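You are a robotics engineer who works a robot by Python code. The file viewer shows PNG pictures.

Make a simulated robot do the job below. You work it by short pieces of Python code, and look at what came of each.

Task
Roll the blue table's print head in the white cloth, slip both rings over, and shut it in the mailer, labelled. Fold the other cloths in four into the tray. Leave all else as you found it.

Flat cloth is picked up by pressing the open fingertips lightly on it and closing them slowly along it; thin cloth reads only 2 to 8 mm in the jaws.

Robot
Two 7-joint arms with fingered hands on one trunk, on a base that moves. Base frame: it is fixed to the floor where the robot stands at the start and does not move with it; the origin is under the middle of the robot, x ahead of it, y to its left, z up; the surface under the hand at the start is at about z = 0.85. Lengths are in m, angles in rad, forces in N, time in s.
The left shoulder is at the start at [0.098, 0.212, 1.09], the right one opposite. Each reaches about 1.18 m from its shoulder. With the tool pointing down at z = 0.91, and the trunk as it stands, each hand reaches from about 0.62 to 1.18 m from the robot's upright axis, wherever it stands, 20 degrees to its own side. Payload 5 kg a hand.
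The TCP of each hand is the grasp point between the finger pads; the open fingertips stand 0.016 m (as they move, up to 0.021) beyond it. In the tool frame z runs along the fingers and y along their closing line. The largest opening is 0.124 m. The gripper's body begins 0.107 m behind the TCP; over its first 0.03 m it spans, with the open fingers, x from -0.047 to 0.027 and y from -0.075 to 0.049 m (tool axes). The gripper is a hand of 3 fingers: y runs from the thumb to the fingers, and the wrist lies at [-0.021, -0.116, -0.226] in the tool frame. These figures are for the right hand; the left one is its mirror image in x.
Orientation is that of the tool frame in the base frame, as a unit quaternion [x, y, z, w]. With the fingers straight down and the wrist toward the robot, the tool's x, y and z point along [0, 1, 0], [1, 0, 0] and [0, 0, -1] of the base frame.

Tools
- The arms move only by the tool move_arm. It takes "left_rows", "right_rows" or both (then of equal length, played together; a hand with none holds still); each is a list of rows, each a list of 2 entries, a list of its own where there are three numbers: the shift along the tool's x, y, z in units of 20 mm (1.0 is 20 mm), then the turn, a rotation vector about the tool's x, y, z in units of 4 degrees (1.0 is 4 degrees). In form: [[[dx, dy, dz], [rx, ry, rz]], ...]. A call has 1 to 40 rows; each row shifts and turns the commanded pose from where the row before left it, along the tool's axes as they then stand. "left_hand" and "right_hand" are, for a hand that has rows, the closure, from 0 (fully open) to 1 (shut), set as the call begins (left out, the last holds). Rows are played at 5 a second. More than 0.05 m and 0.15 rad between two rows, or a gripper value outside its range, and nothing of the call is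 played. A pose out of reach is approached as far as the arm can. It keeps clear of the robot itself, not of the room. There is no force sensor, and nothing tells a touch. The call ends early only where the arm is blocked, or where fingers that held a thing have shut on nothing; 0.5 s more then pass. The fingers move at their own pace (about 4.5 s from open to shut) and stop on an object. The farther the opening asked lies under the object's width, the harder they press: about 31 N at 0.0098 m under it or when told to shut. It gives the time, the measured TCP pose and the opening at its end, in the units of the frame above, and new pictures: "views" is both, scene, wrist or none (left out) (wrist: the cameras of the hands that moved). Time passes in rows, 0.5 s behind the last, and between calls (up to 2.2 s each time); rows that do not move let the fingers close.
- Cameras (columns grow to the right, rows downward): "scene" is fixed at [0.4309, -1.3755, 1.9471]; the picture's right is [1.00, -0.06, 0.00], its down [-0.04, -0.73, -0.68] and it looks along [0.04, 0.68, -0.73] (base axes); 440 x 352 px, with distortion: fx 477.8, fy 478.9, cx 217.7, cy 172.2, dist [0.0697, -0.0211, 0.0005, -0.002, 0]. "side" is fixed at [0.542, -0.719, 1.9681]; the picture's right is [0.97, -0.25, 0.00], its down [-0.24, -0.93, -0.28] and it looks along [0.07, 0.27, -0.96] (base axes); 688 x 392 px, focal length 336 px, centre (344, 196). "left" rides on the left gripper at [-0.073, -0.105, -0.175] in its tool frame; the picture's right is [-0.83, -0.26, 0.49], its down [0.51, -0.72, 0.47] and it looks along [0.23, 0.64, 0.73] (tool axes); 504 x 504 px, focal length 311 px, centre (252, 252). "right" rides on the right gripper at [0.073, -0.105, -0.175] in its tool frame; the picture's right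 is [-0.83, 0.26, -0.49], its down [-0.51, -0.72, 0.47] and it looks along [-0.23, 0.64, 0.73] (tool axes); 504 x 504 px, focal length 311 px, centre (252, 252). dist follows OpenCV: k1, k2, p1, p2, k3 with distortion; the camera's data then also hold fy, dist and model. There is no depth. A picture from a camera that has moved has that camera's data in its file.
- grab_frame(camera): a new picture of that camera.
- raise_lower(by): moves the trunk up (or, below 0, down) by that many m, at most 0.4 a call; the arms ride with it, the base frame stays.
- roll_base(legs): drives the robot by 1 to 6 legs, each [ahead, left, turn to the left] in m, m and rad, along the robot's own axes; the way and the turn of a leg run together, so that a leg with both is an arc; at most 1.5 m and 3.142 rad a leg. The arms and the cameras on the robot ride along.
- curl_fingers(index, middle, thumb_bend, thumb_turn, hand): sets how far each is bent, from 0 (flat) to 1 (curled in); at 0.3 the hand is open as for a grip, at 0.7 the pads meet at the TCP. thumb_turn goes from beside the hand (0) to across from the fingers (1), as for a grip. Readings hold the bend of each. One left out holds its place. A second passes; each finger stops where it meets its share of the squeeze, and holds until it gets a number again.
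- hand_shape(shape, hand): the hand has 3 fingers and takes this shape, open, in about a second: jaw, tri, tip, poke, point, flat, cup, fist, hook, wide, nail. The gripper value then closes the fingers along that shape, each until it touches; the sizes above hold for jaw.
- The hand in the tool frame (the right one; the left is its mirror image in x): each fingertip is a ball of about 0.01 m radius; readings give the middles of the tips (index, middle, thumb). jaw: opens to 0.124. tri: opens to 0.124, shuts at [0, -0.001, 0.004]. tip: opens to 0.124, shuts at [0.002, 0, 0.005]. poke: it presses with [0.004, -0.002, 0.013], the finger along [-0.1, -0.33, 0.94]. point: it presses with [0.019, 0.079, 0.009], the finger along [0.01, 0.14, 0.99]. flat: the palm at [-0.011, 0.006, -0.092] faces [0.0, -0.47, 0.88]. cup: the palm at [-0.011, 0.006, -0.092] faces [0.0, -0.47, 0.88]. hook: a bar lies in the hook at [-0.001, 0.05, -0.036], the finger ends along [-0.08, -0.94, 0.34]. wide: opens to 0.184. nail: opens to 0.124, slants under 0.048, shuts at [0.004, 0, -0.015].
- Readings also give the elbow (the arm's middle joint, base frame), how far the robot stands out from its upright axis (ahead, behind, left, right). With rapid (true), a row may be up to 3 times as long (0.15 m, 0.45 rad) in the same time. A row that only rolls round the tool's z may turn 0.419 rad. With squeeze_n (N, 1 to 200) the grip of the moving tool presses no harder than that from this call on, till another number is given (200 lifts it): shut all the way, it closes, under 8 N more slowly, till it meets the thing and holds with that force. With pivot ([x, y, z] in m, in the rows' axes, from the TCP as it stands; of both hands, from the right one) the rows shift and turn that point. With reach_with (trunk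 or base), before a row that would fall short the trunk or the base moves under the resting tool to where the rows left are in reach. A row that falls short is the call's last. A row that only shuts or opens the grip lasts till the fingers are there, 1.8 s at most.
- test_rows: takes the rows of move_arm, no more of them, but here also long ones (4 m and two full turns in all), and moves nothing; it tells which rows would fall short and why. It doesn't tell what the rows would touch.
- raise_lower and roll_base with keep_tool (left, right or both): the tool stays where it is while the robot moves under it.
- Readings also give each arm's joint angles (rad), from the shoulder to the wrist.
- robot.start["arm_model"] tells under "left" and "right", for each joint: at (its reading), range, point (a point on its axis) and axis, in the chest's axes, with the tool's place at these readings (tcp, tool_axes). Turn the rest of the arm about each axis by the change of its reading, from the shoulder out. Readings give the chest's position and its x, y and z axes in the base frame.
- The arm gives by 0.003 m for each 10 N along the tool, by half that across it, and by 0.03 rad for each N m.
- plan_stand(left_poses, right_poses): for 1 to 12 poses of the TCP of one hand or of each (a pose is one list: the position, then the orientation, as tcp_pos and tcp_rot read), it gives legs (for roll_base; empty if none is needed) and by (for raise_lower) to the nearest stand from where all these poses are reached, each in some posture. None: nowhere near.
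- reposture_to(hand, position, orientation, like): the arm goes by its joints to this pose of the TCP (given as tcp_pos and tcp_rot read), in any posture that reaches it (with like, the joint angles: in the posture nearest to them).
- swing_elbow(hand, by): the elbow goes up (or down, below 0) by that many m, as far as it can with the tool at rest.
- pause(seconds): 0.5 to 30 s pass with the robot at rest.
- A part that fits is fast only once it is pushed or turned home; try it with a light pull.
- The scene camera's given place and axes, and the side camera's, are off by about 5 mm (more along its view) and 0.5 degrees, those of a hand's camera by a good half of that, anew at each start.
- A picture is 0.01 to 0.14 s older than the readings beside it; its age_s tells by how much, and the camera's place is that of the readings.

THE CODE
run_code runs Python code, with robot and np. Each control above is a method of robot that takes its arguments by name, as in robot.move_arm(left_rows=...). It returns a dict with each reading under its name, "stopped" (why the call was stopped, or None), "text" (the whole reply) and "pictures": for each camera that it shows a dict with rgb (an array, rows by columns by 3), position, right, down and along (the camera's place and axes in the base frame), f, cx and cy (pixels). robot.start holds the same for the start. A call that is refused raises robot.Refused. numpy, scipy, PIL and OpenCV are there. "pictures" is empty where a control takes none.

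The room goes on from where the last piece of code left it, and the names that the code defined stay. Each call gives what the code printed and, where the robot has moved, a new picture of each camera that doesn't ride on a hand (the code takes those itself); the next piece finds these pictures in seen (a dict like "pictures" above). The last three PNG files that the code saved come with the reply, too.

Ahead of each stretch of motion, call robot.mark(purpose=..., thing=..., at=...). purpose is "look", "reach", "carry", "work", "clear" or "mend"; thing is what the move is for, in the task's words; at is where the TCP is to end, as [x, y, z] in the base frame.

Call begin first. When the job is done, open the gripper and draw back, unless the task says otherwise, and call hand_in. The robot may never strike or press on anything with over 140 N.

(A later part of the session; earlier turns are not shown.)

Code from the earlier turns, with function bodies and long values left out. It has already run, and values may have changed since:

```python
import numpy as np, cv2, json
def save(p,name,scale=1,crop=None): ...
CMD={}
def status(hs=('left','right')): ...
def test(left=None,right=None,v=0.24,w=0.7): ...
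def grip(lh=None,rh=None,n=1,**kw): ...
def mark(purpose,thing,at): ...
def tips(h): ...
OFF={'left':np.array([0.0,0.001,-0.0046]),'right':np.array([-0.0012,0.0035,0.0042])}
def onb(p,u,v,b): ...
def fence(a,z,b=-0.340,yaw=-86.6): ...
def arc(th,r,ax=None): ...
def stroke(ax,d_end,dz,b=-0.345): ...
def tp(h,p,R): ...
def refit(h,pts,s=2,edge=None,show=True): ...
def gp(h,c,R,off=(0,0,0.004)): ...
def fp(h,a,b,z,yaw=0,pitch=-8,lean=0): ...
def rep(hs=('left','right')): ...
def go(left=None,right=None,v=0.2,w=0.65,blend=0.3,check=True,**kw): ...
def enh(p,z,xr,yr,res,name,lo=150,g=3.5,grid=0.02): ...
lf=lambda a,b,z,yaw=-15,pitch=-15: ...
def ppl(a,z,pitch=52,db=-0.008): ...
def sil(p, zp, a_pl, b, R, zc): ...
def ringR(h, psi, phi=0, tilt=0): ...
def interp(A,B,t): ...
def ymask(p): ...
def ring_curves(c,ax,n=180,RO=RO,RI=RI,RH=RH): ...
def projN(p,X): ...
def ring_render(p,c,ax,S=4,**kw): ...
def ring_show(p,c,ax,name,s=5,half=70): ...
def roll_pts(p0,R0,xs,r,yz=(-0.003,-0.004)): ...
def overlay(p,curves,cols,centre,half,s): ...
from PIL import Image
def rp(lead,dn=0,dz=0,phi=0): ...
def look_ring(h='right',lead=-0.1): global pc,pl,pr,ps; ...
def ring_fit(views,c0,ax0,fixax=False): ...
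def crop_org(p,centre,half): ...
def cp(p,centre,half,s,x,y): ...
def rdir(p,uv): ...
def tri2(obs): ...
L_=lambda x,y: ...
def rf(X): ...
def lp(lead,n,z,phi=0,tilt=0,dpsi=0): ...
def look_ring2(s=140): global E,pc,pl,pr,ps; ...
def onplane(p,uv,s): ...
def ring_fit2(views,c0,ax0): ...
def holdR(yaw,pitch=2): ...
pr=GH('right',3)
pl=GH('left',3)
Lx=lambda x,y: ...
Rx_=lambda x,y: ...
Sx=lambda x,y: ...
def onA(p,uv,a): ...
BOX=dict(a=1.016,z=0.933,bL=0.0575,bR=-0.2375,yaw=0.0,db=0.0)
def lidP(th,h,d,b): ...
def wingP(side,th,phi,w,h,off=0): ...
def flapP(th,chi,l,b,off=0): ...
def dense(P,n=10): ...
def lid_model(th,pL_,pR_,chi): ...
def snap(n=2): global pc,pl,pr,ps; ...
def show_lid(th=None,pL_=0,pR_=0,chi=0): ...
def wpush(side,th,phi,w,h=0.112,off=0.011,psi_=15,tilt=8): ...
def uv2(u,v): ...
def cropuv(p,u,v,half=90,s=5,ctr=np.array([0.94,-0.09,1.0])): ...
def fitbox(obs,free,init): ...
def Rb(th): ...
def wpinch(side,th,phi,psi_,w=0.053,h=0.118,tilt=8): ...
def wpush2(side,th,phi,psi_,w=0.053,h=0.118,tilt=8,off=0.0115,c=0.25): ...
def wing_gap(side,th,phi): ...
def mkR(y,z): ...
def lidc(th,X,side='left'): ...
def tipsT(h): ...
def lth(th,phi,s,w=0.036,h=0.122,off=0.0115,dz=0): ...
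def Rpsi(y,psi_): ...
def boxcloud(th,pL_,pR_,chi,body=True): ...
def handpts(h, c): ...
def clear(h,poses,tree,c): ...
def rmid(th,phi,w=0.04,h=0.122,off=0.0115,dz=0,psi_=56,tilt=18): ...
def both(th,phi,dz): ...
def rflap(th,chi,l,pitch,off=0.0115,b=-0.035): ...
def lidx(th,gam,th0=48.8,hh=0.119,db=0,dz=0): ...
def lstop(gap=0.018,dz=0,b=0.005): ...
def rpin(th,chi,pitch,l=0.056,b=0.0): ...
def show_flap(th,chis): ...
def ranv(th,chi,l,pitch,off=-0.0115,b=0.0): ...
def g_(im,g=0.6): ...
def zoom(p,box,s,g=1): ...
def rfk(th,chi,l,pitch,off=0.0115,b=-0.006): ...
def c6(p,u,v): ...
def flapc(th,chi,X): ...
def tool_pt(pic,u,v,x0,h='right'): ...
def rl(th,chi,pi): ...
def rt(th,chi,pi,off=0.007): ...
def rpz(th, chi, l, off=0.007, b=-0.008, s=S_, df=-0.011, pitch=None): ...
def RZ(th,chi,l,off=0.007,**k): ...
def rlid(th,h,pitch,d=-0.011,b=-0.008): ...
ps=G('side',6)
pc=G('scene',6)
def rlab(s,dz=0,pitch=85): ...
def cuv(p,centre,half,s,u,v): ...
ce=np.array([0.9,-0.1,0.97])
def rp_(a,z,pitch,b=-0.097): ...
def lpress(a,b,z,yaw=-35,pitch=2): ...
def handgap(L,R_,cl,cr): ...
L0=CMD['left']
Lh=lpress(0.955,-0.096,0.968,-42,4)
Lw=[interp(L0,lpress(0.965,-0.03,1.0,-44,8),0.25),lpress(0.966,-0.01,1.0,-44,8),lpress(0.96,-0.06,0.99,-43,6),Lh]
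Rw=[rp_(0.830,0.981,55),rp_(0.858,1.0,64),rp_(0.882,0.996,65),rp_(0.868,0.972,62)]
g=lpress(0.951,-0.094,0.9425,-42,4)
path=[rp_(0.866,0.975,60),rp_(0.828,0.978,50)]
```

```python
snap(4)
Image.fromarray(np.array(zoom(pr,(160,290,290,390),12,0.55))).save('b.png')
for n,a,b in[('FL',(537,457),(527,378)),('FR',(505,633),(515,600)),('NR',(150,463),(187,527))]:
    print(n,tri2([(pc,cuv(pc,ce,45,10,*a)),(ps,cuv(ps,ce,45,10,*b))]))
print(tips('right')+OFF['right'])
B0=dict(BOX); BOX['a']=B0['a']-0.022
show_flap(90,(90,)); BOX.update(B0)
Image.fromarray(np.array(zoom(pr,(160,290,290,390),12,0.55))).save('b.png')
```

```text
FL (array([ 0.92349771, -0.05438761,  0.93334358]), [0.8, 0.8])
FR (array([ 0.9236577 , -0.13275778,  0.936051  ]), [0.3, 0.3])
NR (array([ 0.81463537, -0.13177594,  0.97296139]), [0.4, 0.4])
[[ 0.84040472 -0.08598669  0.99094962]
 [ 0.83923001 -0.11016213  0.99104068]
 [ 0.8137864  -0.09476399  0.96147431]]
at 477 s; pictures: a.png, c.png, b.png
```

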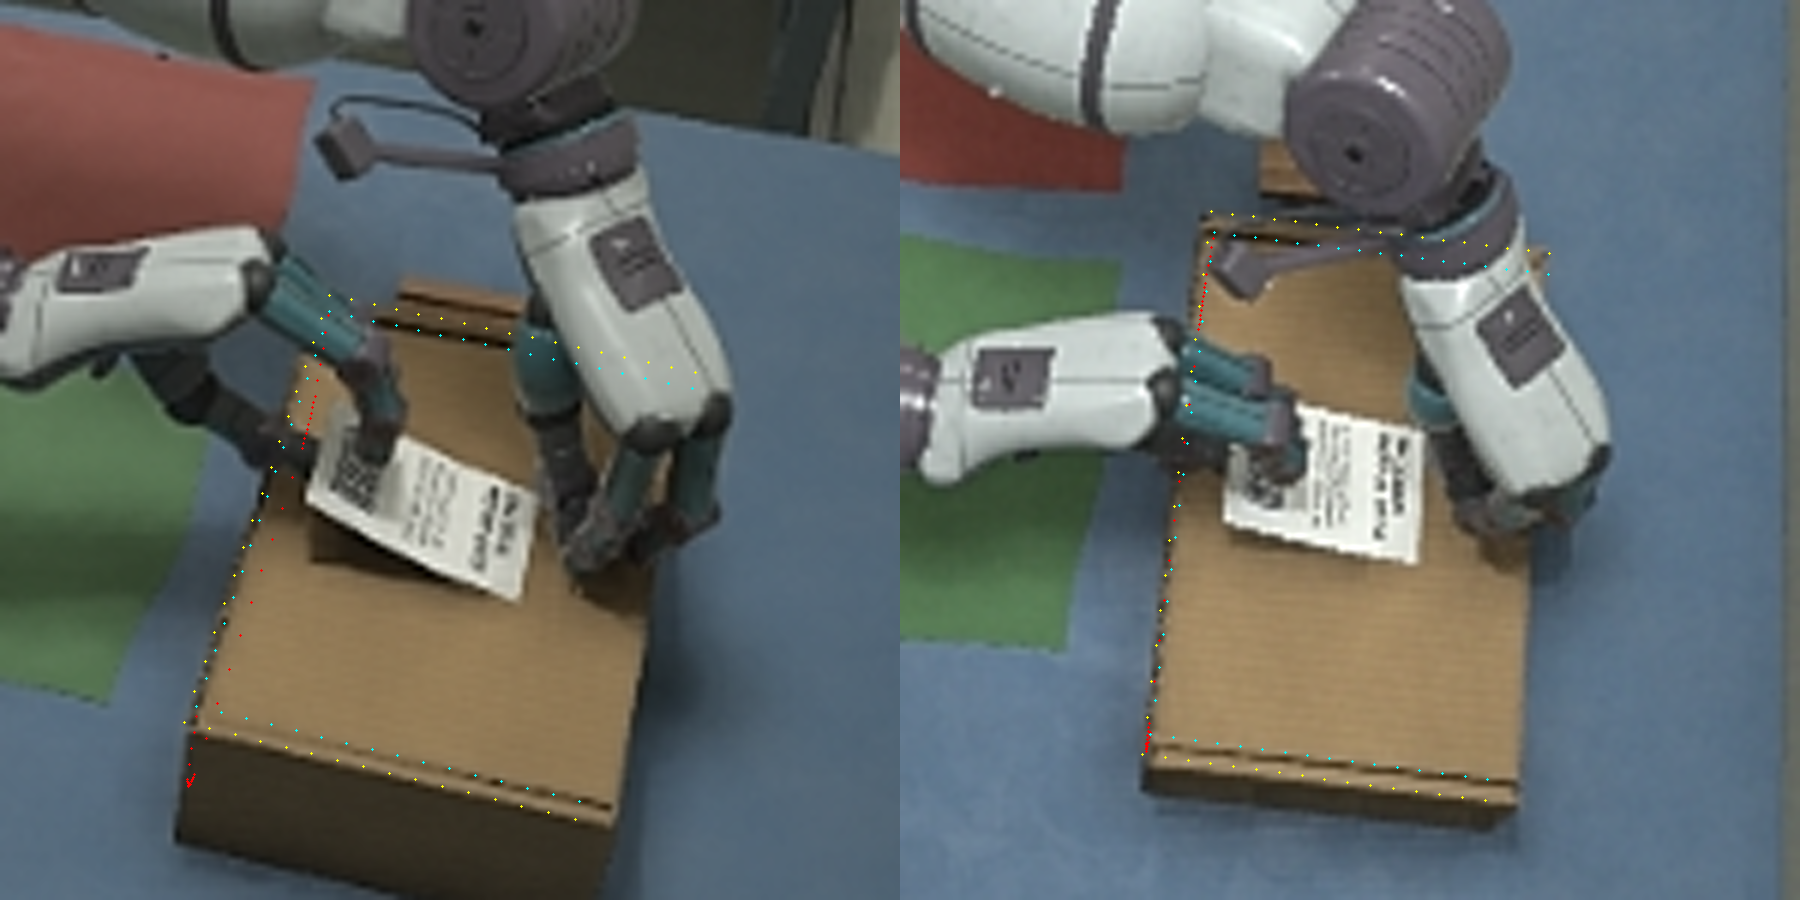

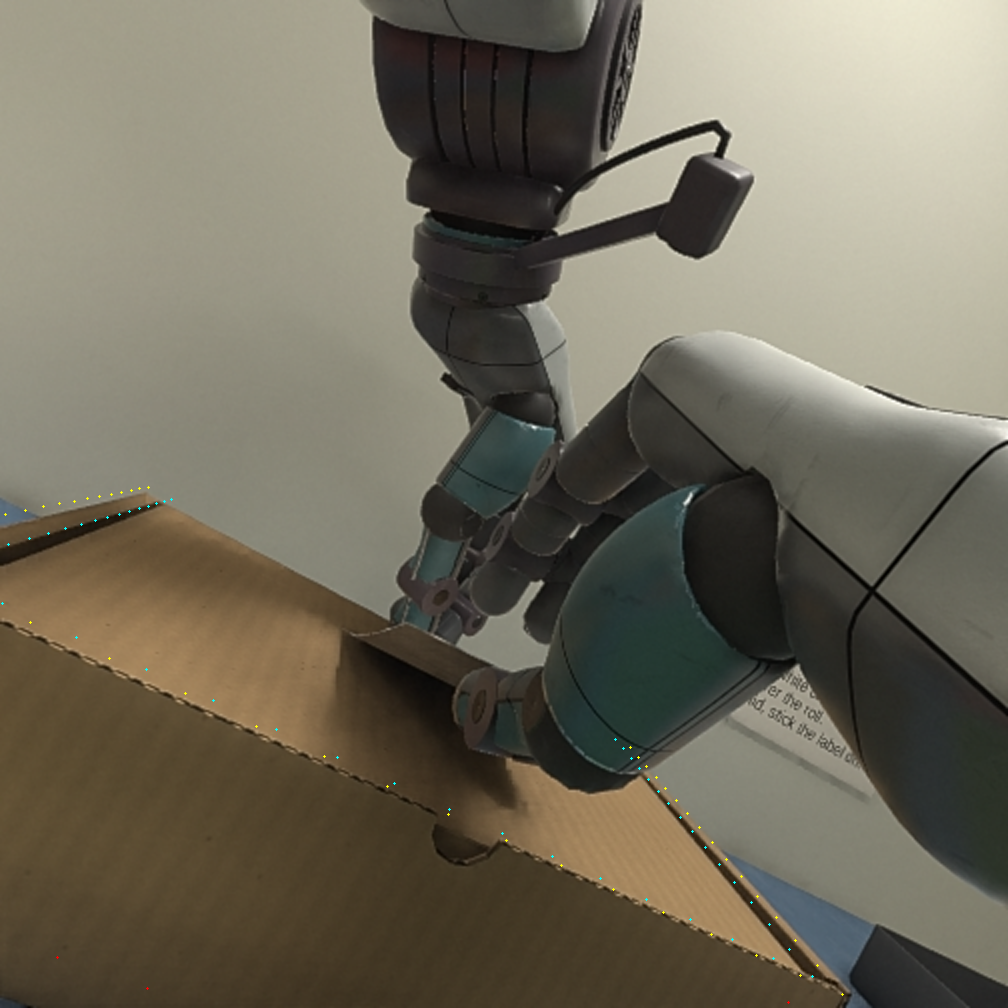

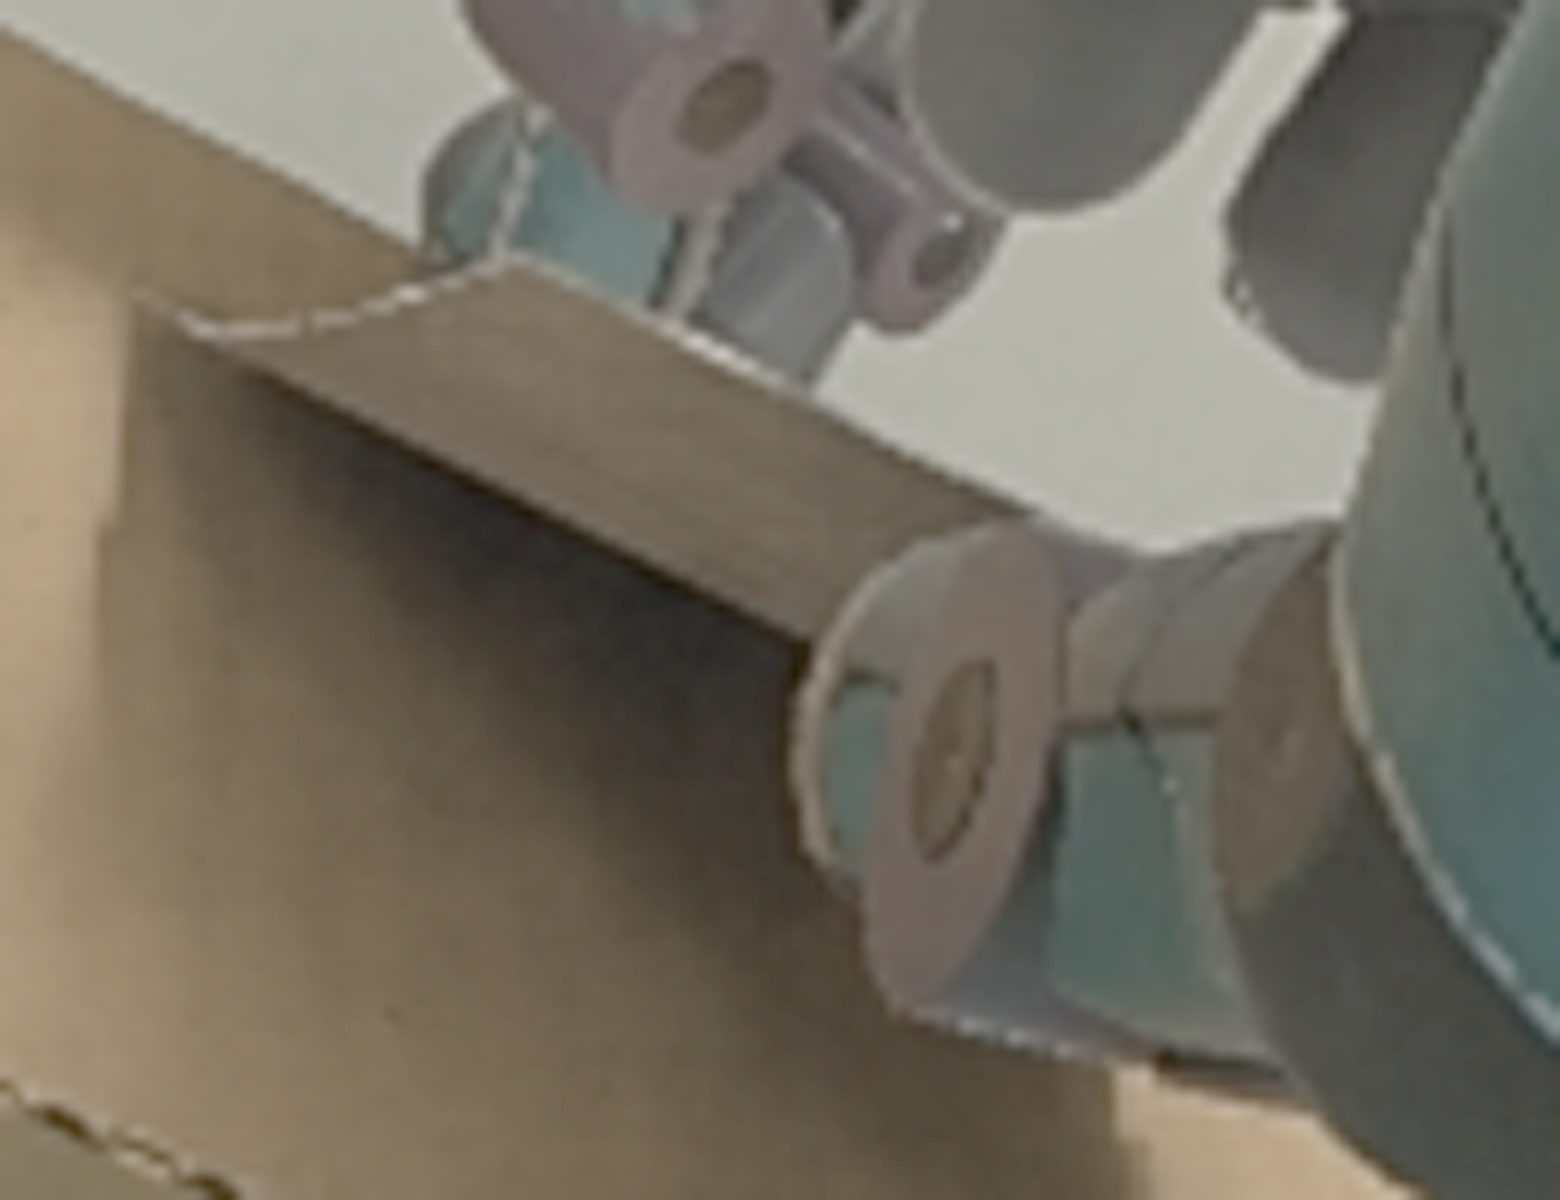

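```python
BOX['a']=B0['a']-0.0225
Rf=rp_(0.845,0.976,54)
for yaw,pi in[(-42,4),(-50,4),(-55,6)]:
    print(yaw,pi,handgap(lpress(0.924,-0.094,0.9395,yaw,pi),Rf,1,0.84),handgap(lpress(0.924,-0.094,0.965,yaw,pi),Rf,1,0.84))
test(left=[lpress(0.945,-0.094,0.96,-44,4),lpress(0.924,-0.094,0.962,-50,4),lpress(0.924,-0.094,0.9395,-50,4)])
```

```text
-42 4 (7, (np.int64(33), np.int64(0))) (12, (np.int64(32), np.int64(1)))
-50 4 (13, (np.int64(32), np.int64(0))) (17, (np.int64(32), np.int64(1)))
-55 6 (17, (np.int64(32), np.int64(0))) (21, (np.int64(32), np.int64(0)))
test(2 rows, step 1): every row is in reach
left fingertips at the last pose, as now bent (base frame): [[0.823, -0.42, 0.946], [0.845, -0.41, 0.947], [0.826, -0.403, 0.947]]
at 477 s; pictures: scene, side
```

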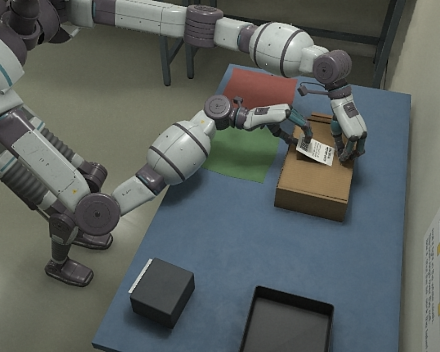

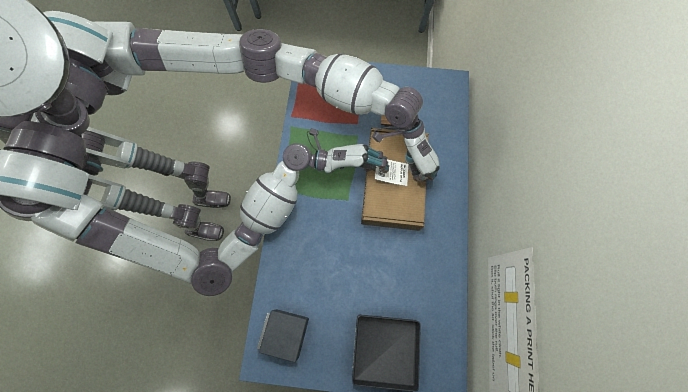

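```python
Lw=[lpress(0.948,-0.094,0.962,-44,4),lpress(0.926,-0.094,0.964,-50,4)]
Rw=[CMD['right'],Rf]
mark('mend','label',Lw[-1][0])
go(left=Lw,right=Rw,v=0.04)
snap(3)
Image.fromarray(np.hstack([overlay(pc,[],[],ce,45,10),overlay(ps,[],[],ce,45,10)])).save('a.png')
Image.fromarray(np.array(zoom(pr,(160,290,290,390),10,0.55))).save('b.png'); save(pl,'c.png',2)
```

```text
rows 7 t 479.2
left tcp [ 0.9224 -0.096   0.9749] z=[ 0.05 -0.05 -1.  ] y=[ 0.64 -0.77  0.07] err mm [ 0.1 -0.3  1.3] deg 0.1 w 0.0 q [1.993, 0.265, -1.211, 0.747, 1.571, -1.058, -0.496] elb [0.44 0.18 1.14]
right tcp [ 0.8424 -0.1011  0.9729] z=[ 0.81 -0.03 -0.59] y=[ 0.59 -0.02  0.81] err mm [-0.5 -0.2 -0.5] deg 0.3 w 0.0208 q [1.414, 0.321, -0.988, 1.641, -0.511, -1.065, 1.232] elb [ 0.34 -0.46  0.9 ]
at 479 s; pictures: scene, side, a.png, b.png, c.png
```

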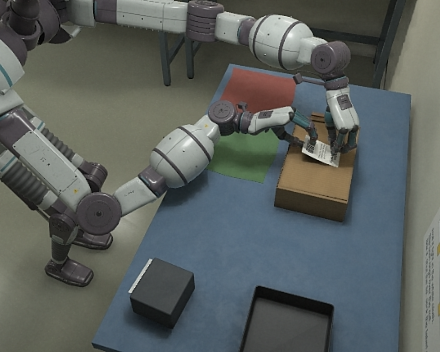

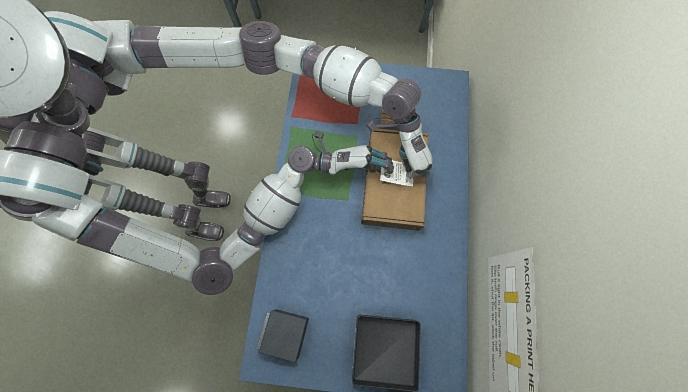

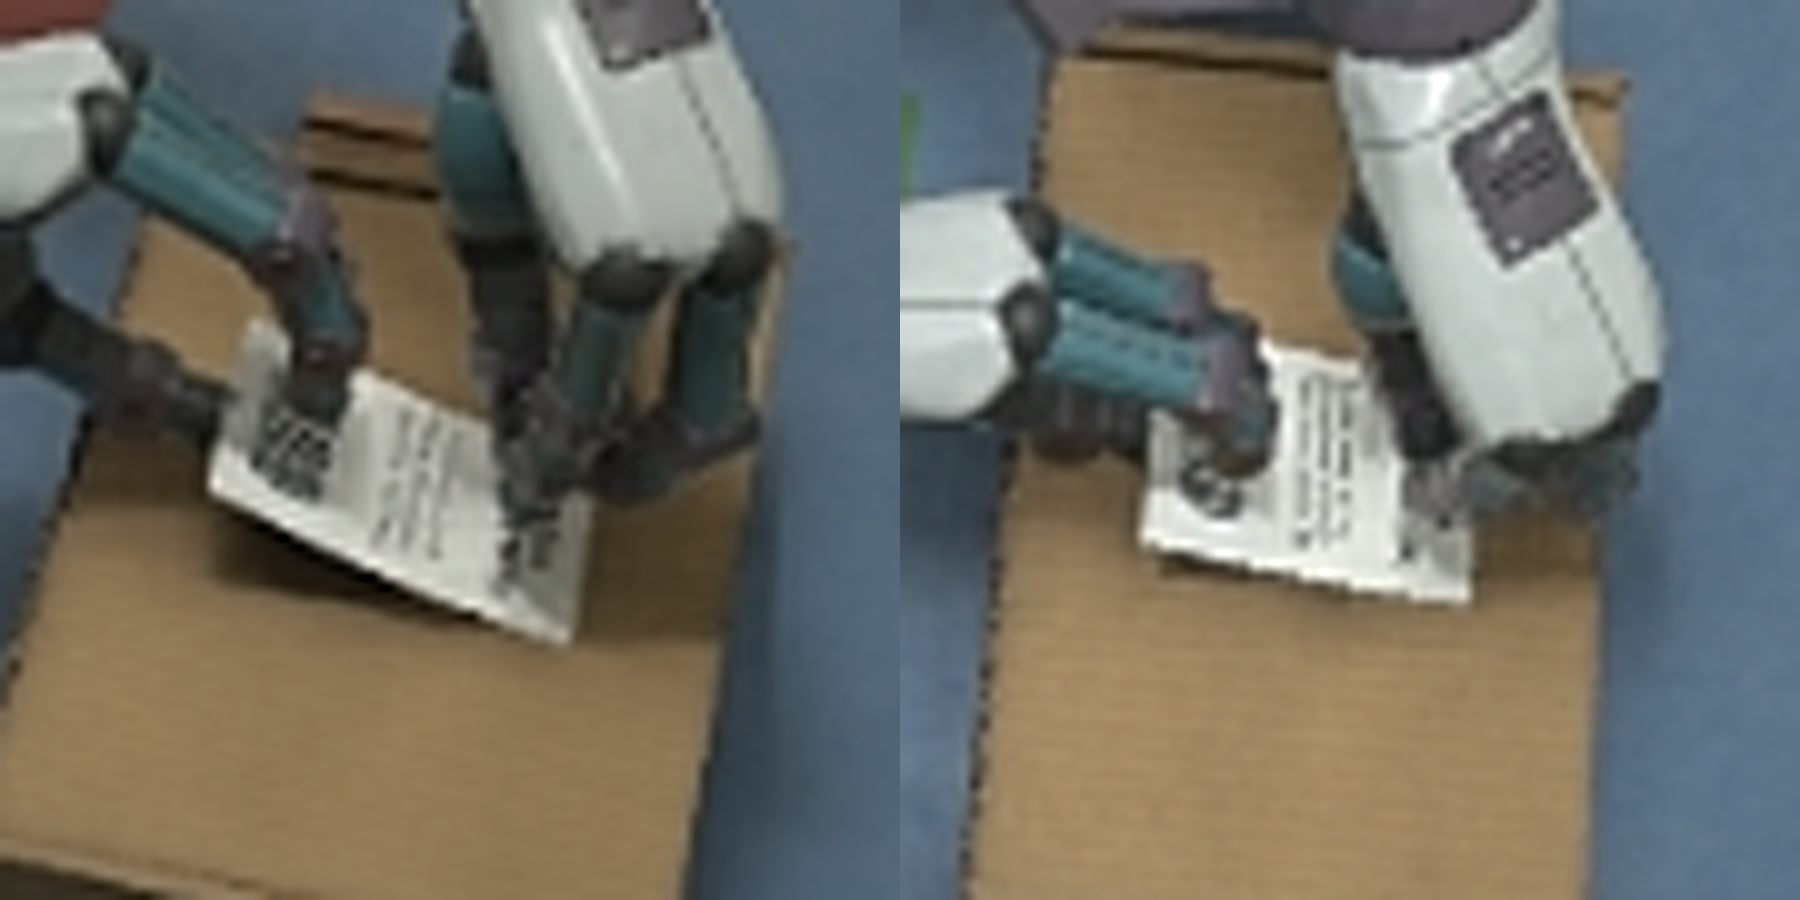

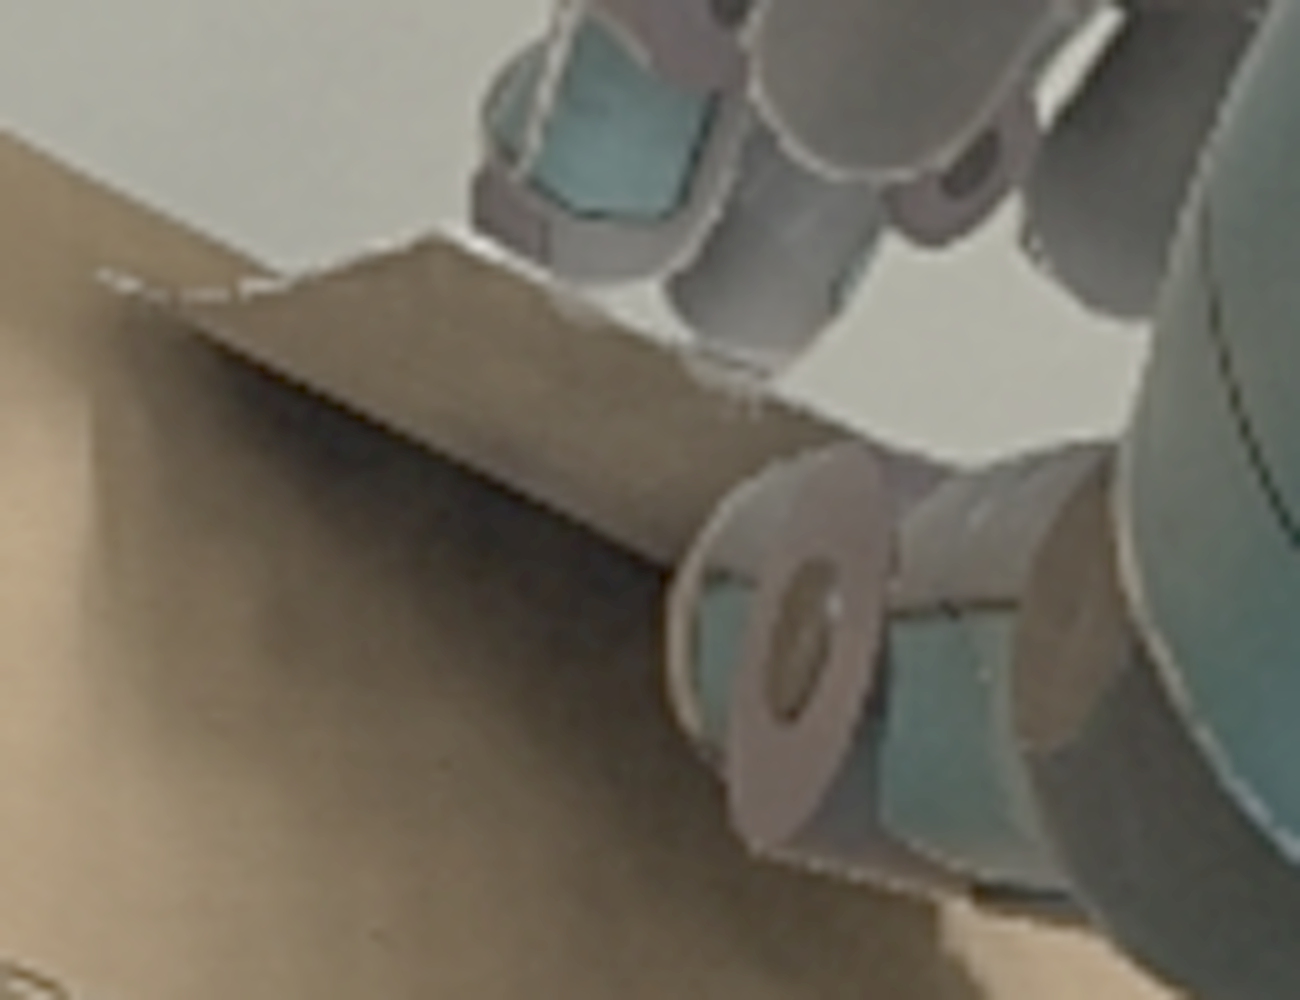

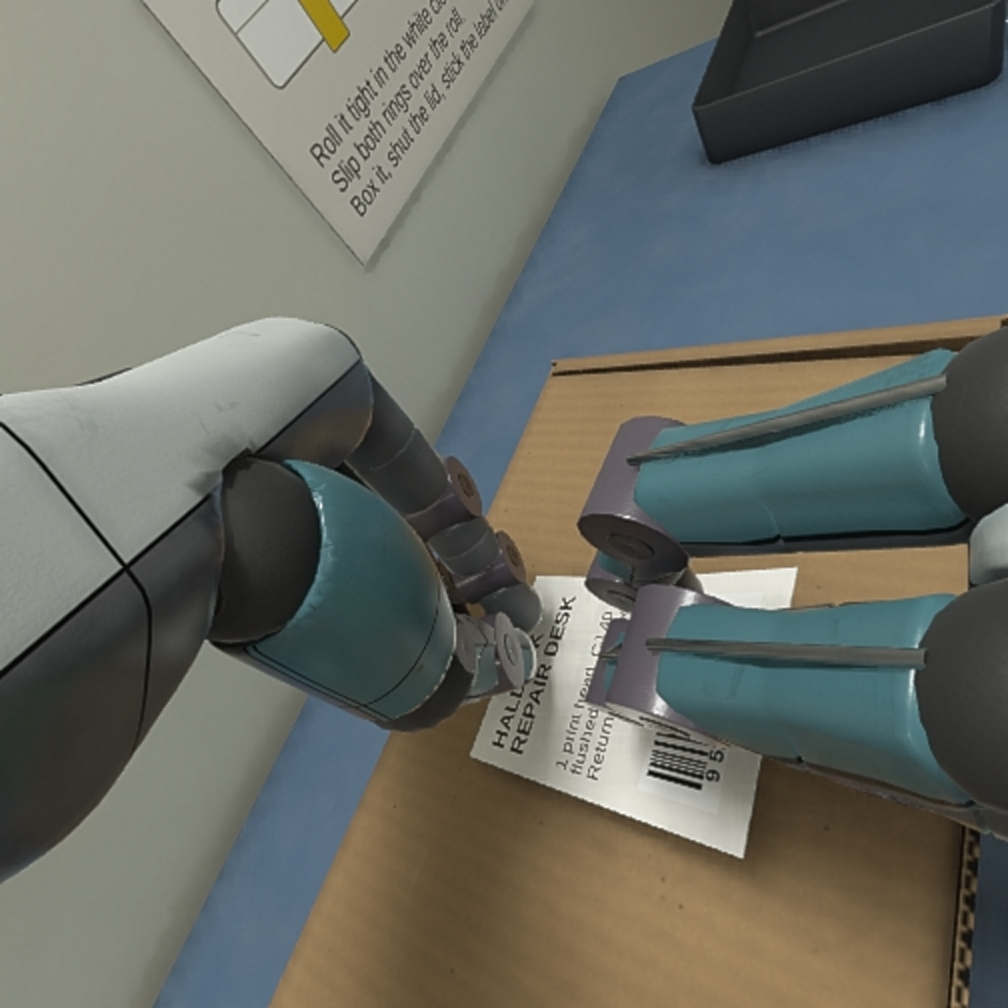

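```python
g=lpress(0.922,-0.094,0.9395,-50,4)
mark('work','label',g[0])
go(left=[g],v=0.04,hold=2)
print(tipsT('left'),tips('left')+OFF['left']); status(('right',))
snap(3)
Image.fromarray(np.hstack([overlay(pc,[],[],ce,45,10),overlay(ps,[],[],ce,45,10)])).save('a.png')
Image.fromarray(np.array(zoom(pr,(160,290,290,390),10,0.55))).save('b.png'); save(pl,'c.png',2)
```

```text
rows 7 t 481.1
left tcp [ 0.9179 -0.0962  0.9535] z=[ 0.05 -0.05 -1.  ] y=[ 0.64 -0.77  0.07] err mm [-0.4 -0.4  4.4] deg 0.1 w 0.0 q [1.963, 0.276, -1.21, 0.773, 1.557, -1.038, -0.489] elb [0.44 0.18 1.13]
[[-0.0094  0.0064  0.0049]
 [ 0.015   0.0037  0.0042]
 [ 0.0011 -0.0077  0.0024]] [[ 0.91499515 -0.10437245  0.94406669]
 [ 0.93196347 -0.08662535  0.94457305]
 [ 0.9139238  -0.08671081  0.94555954]]
right tcp [ 0.8418 -0.101   0.9734] z=[ 0.81 -0.03 -0.59] y=[ 0.59 -0.02  0.81] err mm [-1.  -0.1  0. ] deg 0.2 w 0.0192 q [1.414, 0.321, -0.988, 1.641, -0.511, -1.065, 1.232] elb [ 0.34 -0.46  0.9 ]
at 481 s; pictures: scene, side, a.png, b.png, c.png
```

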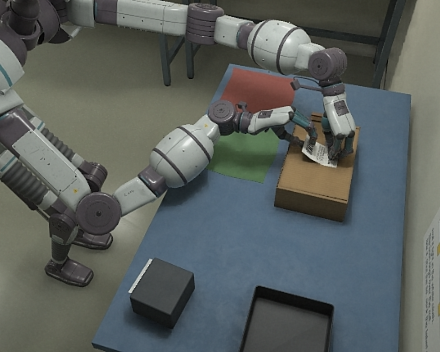

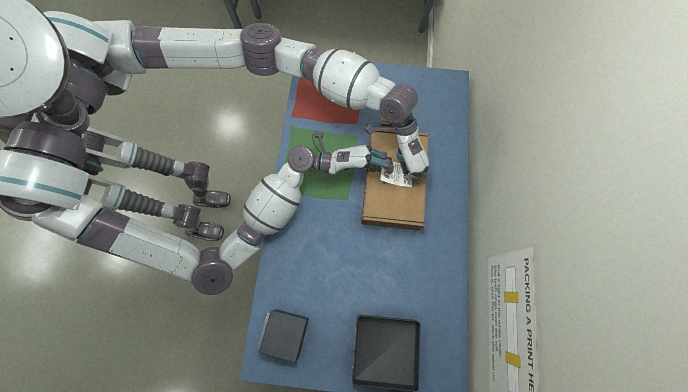

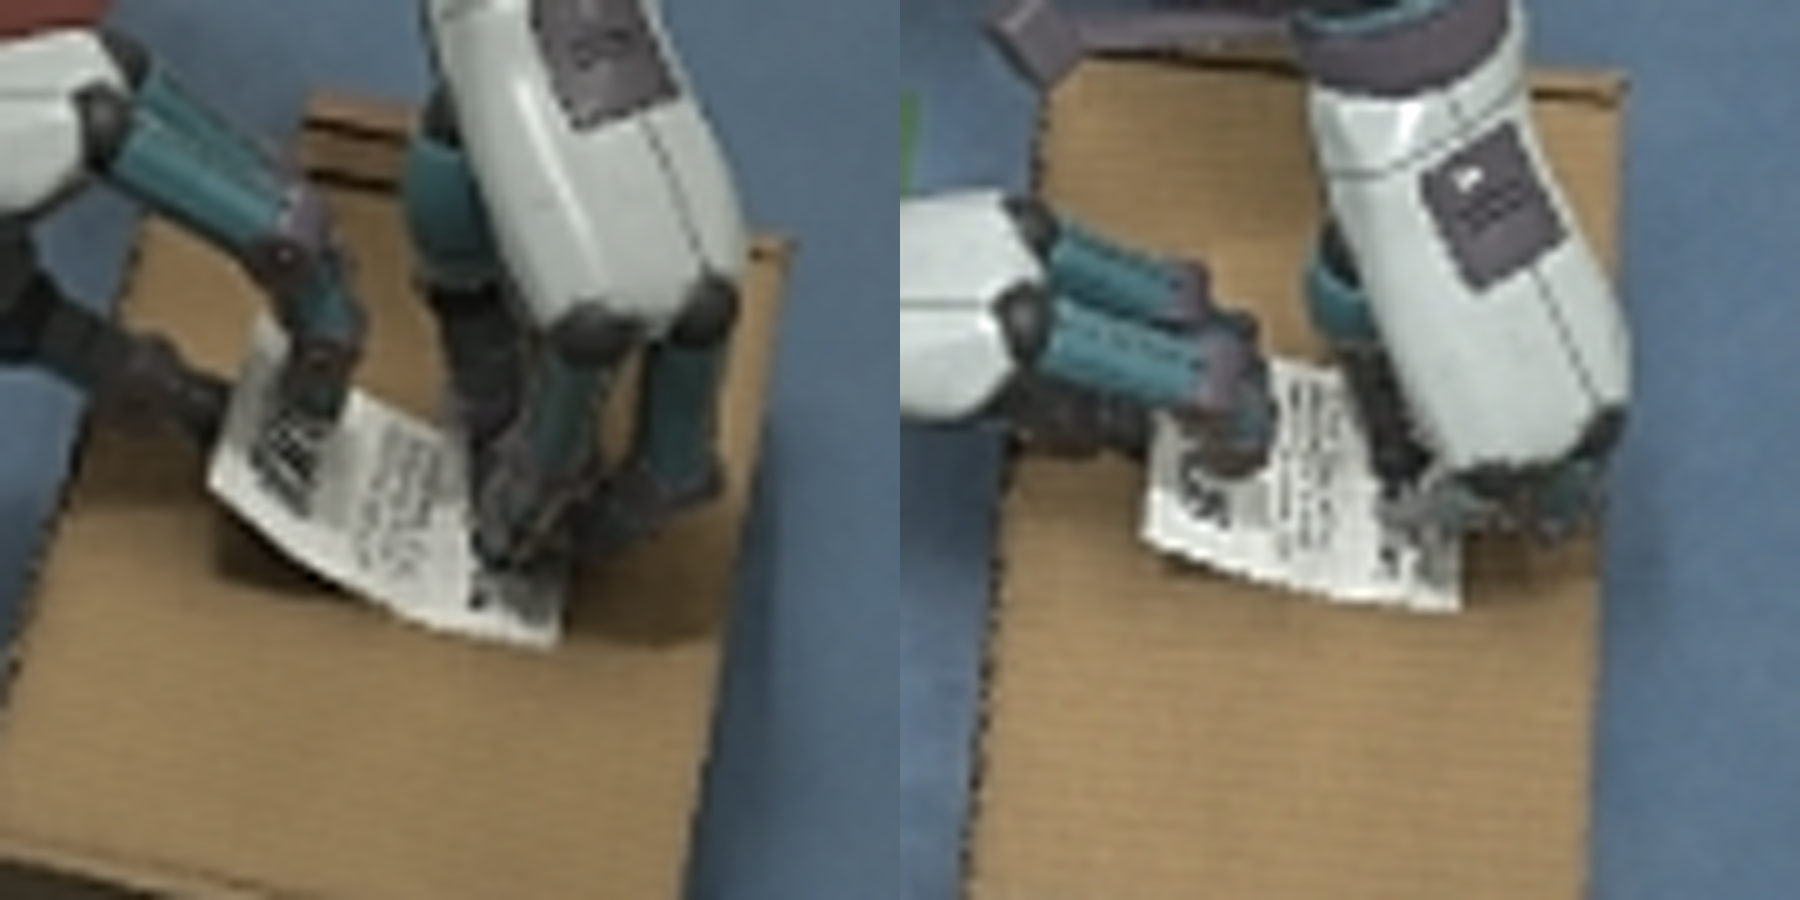

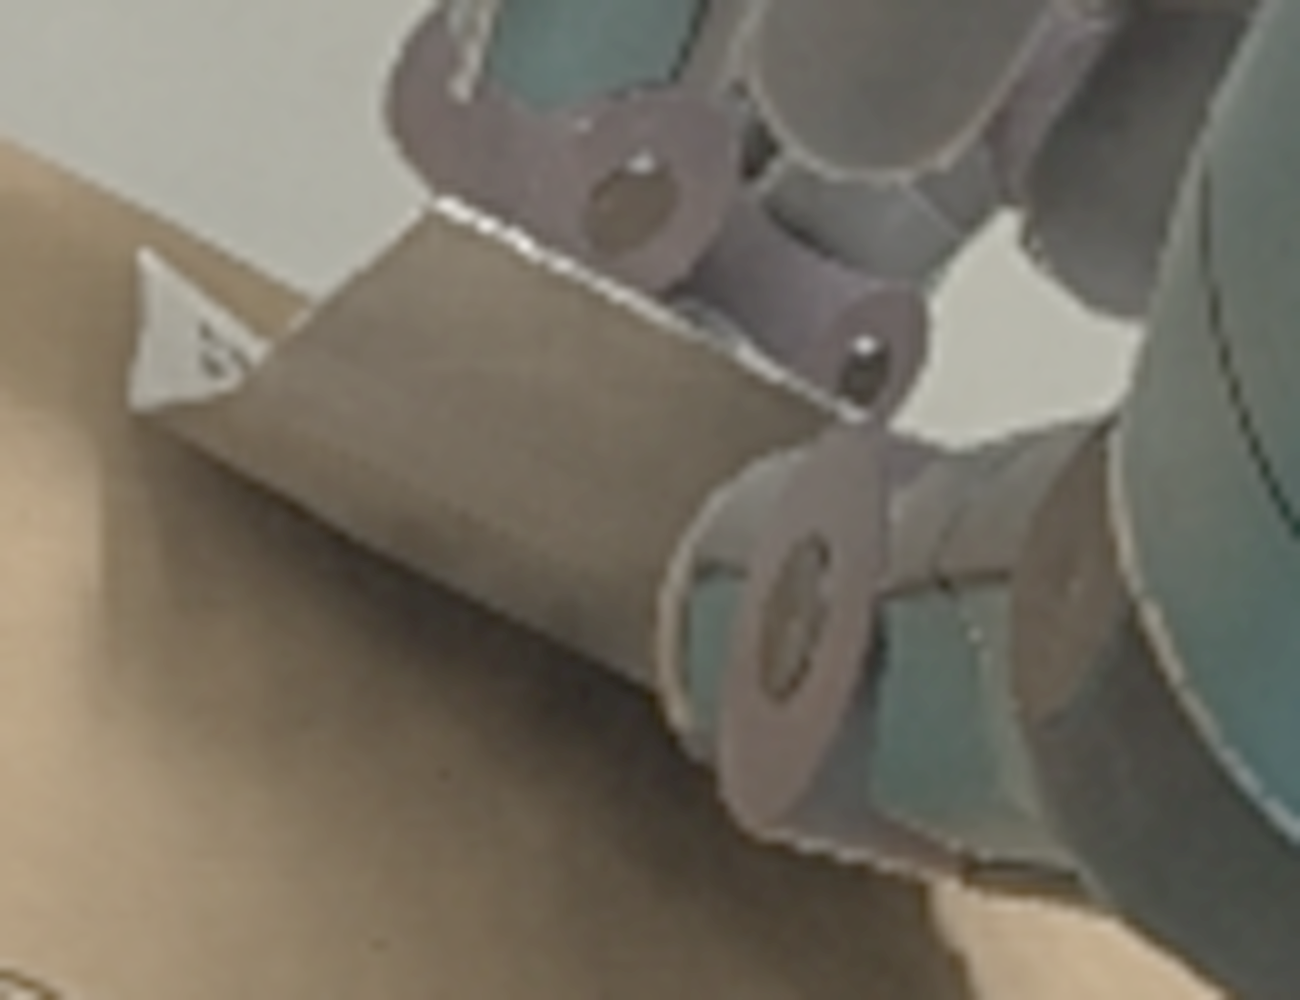

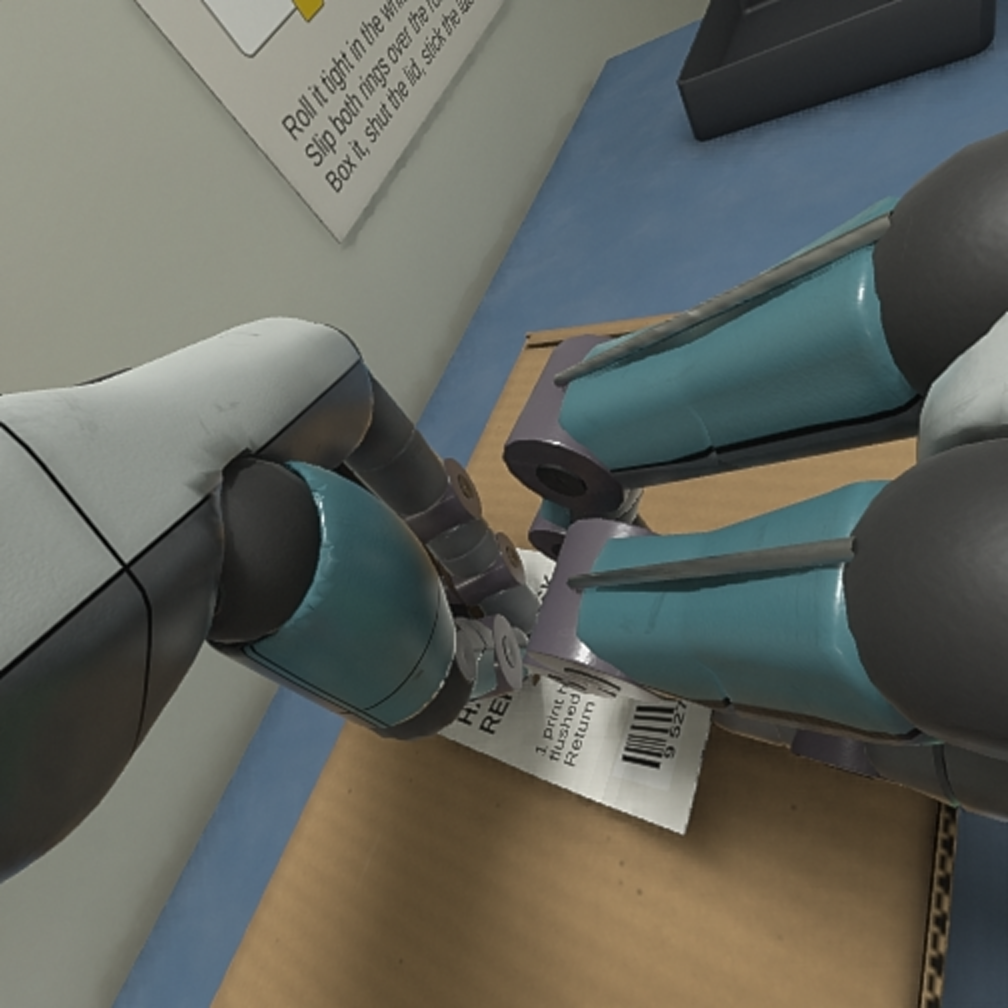

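```python
g=rp_(0.831,0.976,52)
mark('clear','label',g[0])
go(right=[g],v=0.02)
status(('left',))
snap(3)
Image.fromarray(np.hstack([overlay(pc,[],[],ce,45,10),overlay(ps,[],[],ce,45,10)])).save('a.png')
Image.fromarray(np.array(zoom(pr,(160,290,290,390),10,0.55))).save('b.png'); save(pl,'c.png',2)
```

```text
rows 5 t 482.9
right tcp [ 0.8281 -0.1002  0.9736] z=[ 0.79 -0.03 -0.61] y=[ 0.61 -0.02  0.79] err mm [-0.8  0.7  0.1] deg 0.4 w 0.0204 q [1.405, 0.326, -0.981, 1.681, -0.478, -1.101, 1.199] elb [ 0.34 -0.47  0.9 ]
left tcp [ 0.918  -0.097   0.9535] z=[ 0.05 -0.05 -1.  ] y=[ 0.64 -0.77  0.07] err mm [-0.3 -1.3  4.4] deg 0.1 w 0.0 q [1.963, 0.276, -1.21, 0.775, 1.557, -1.038, -0.489] elb [0.44 0.18 1.13]
at 483 s; pictures: scene, side, a.png, b.png, c.png
```

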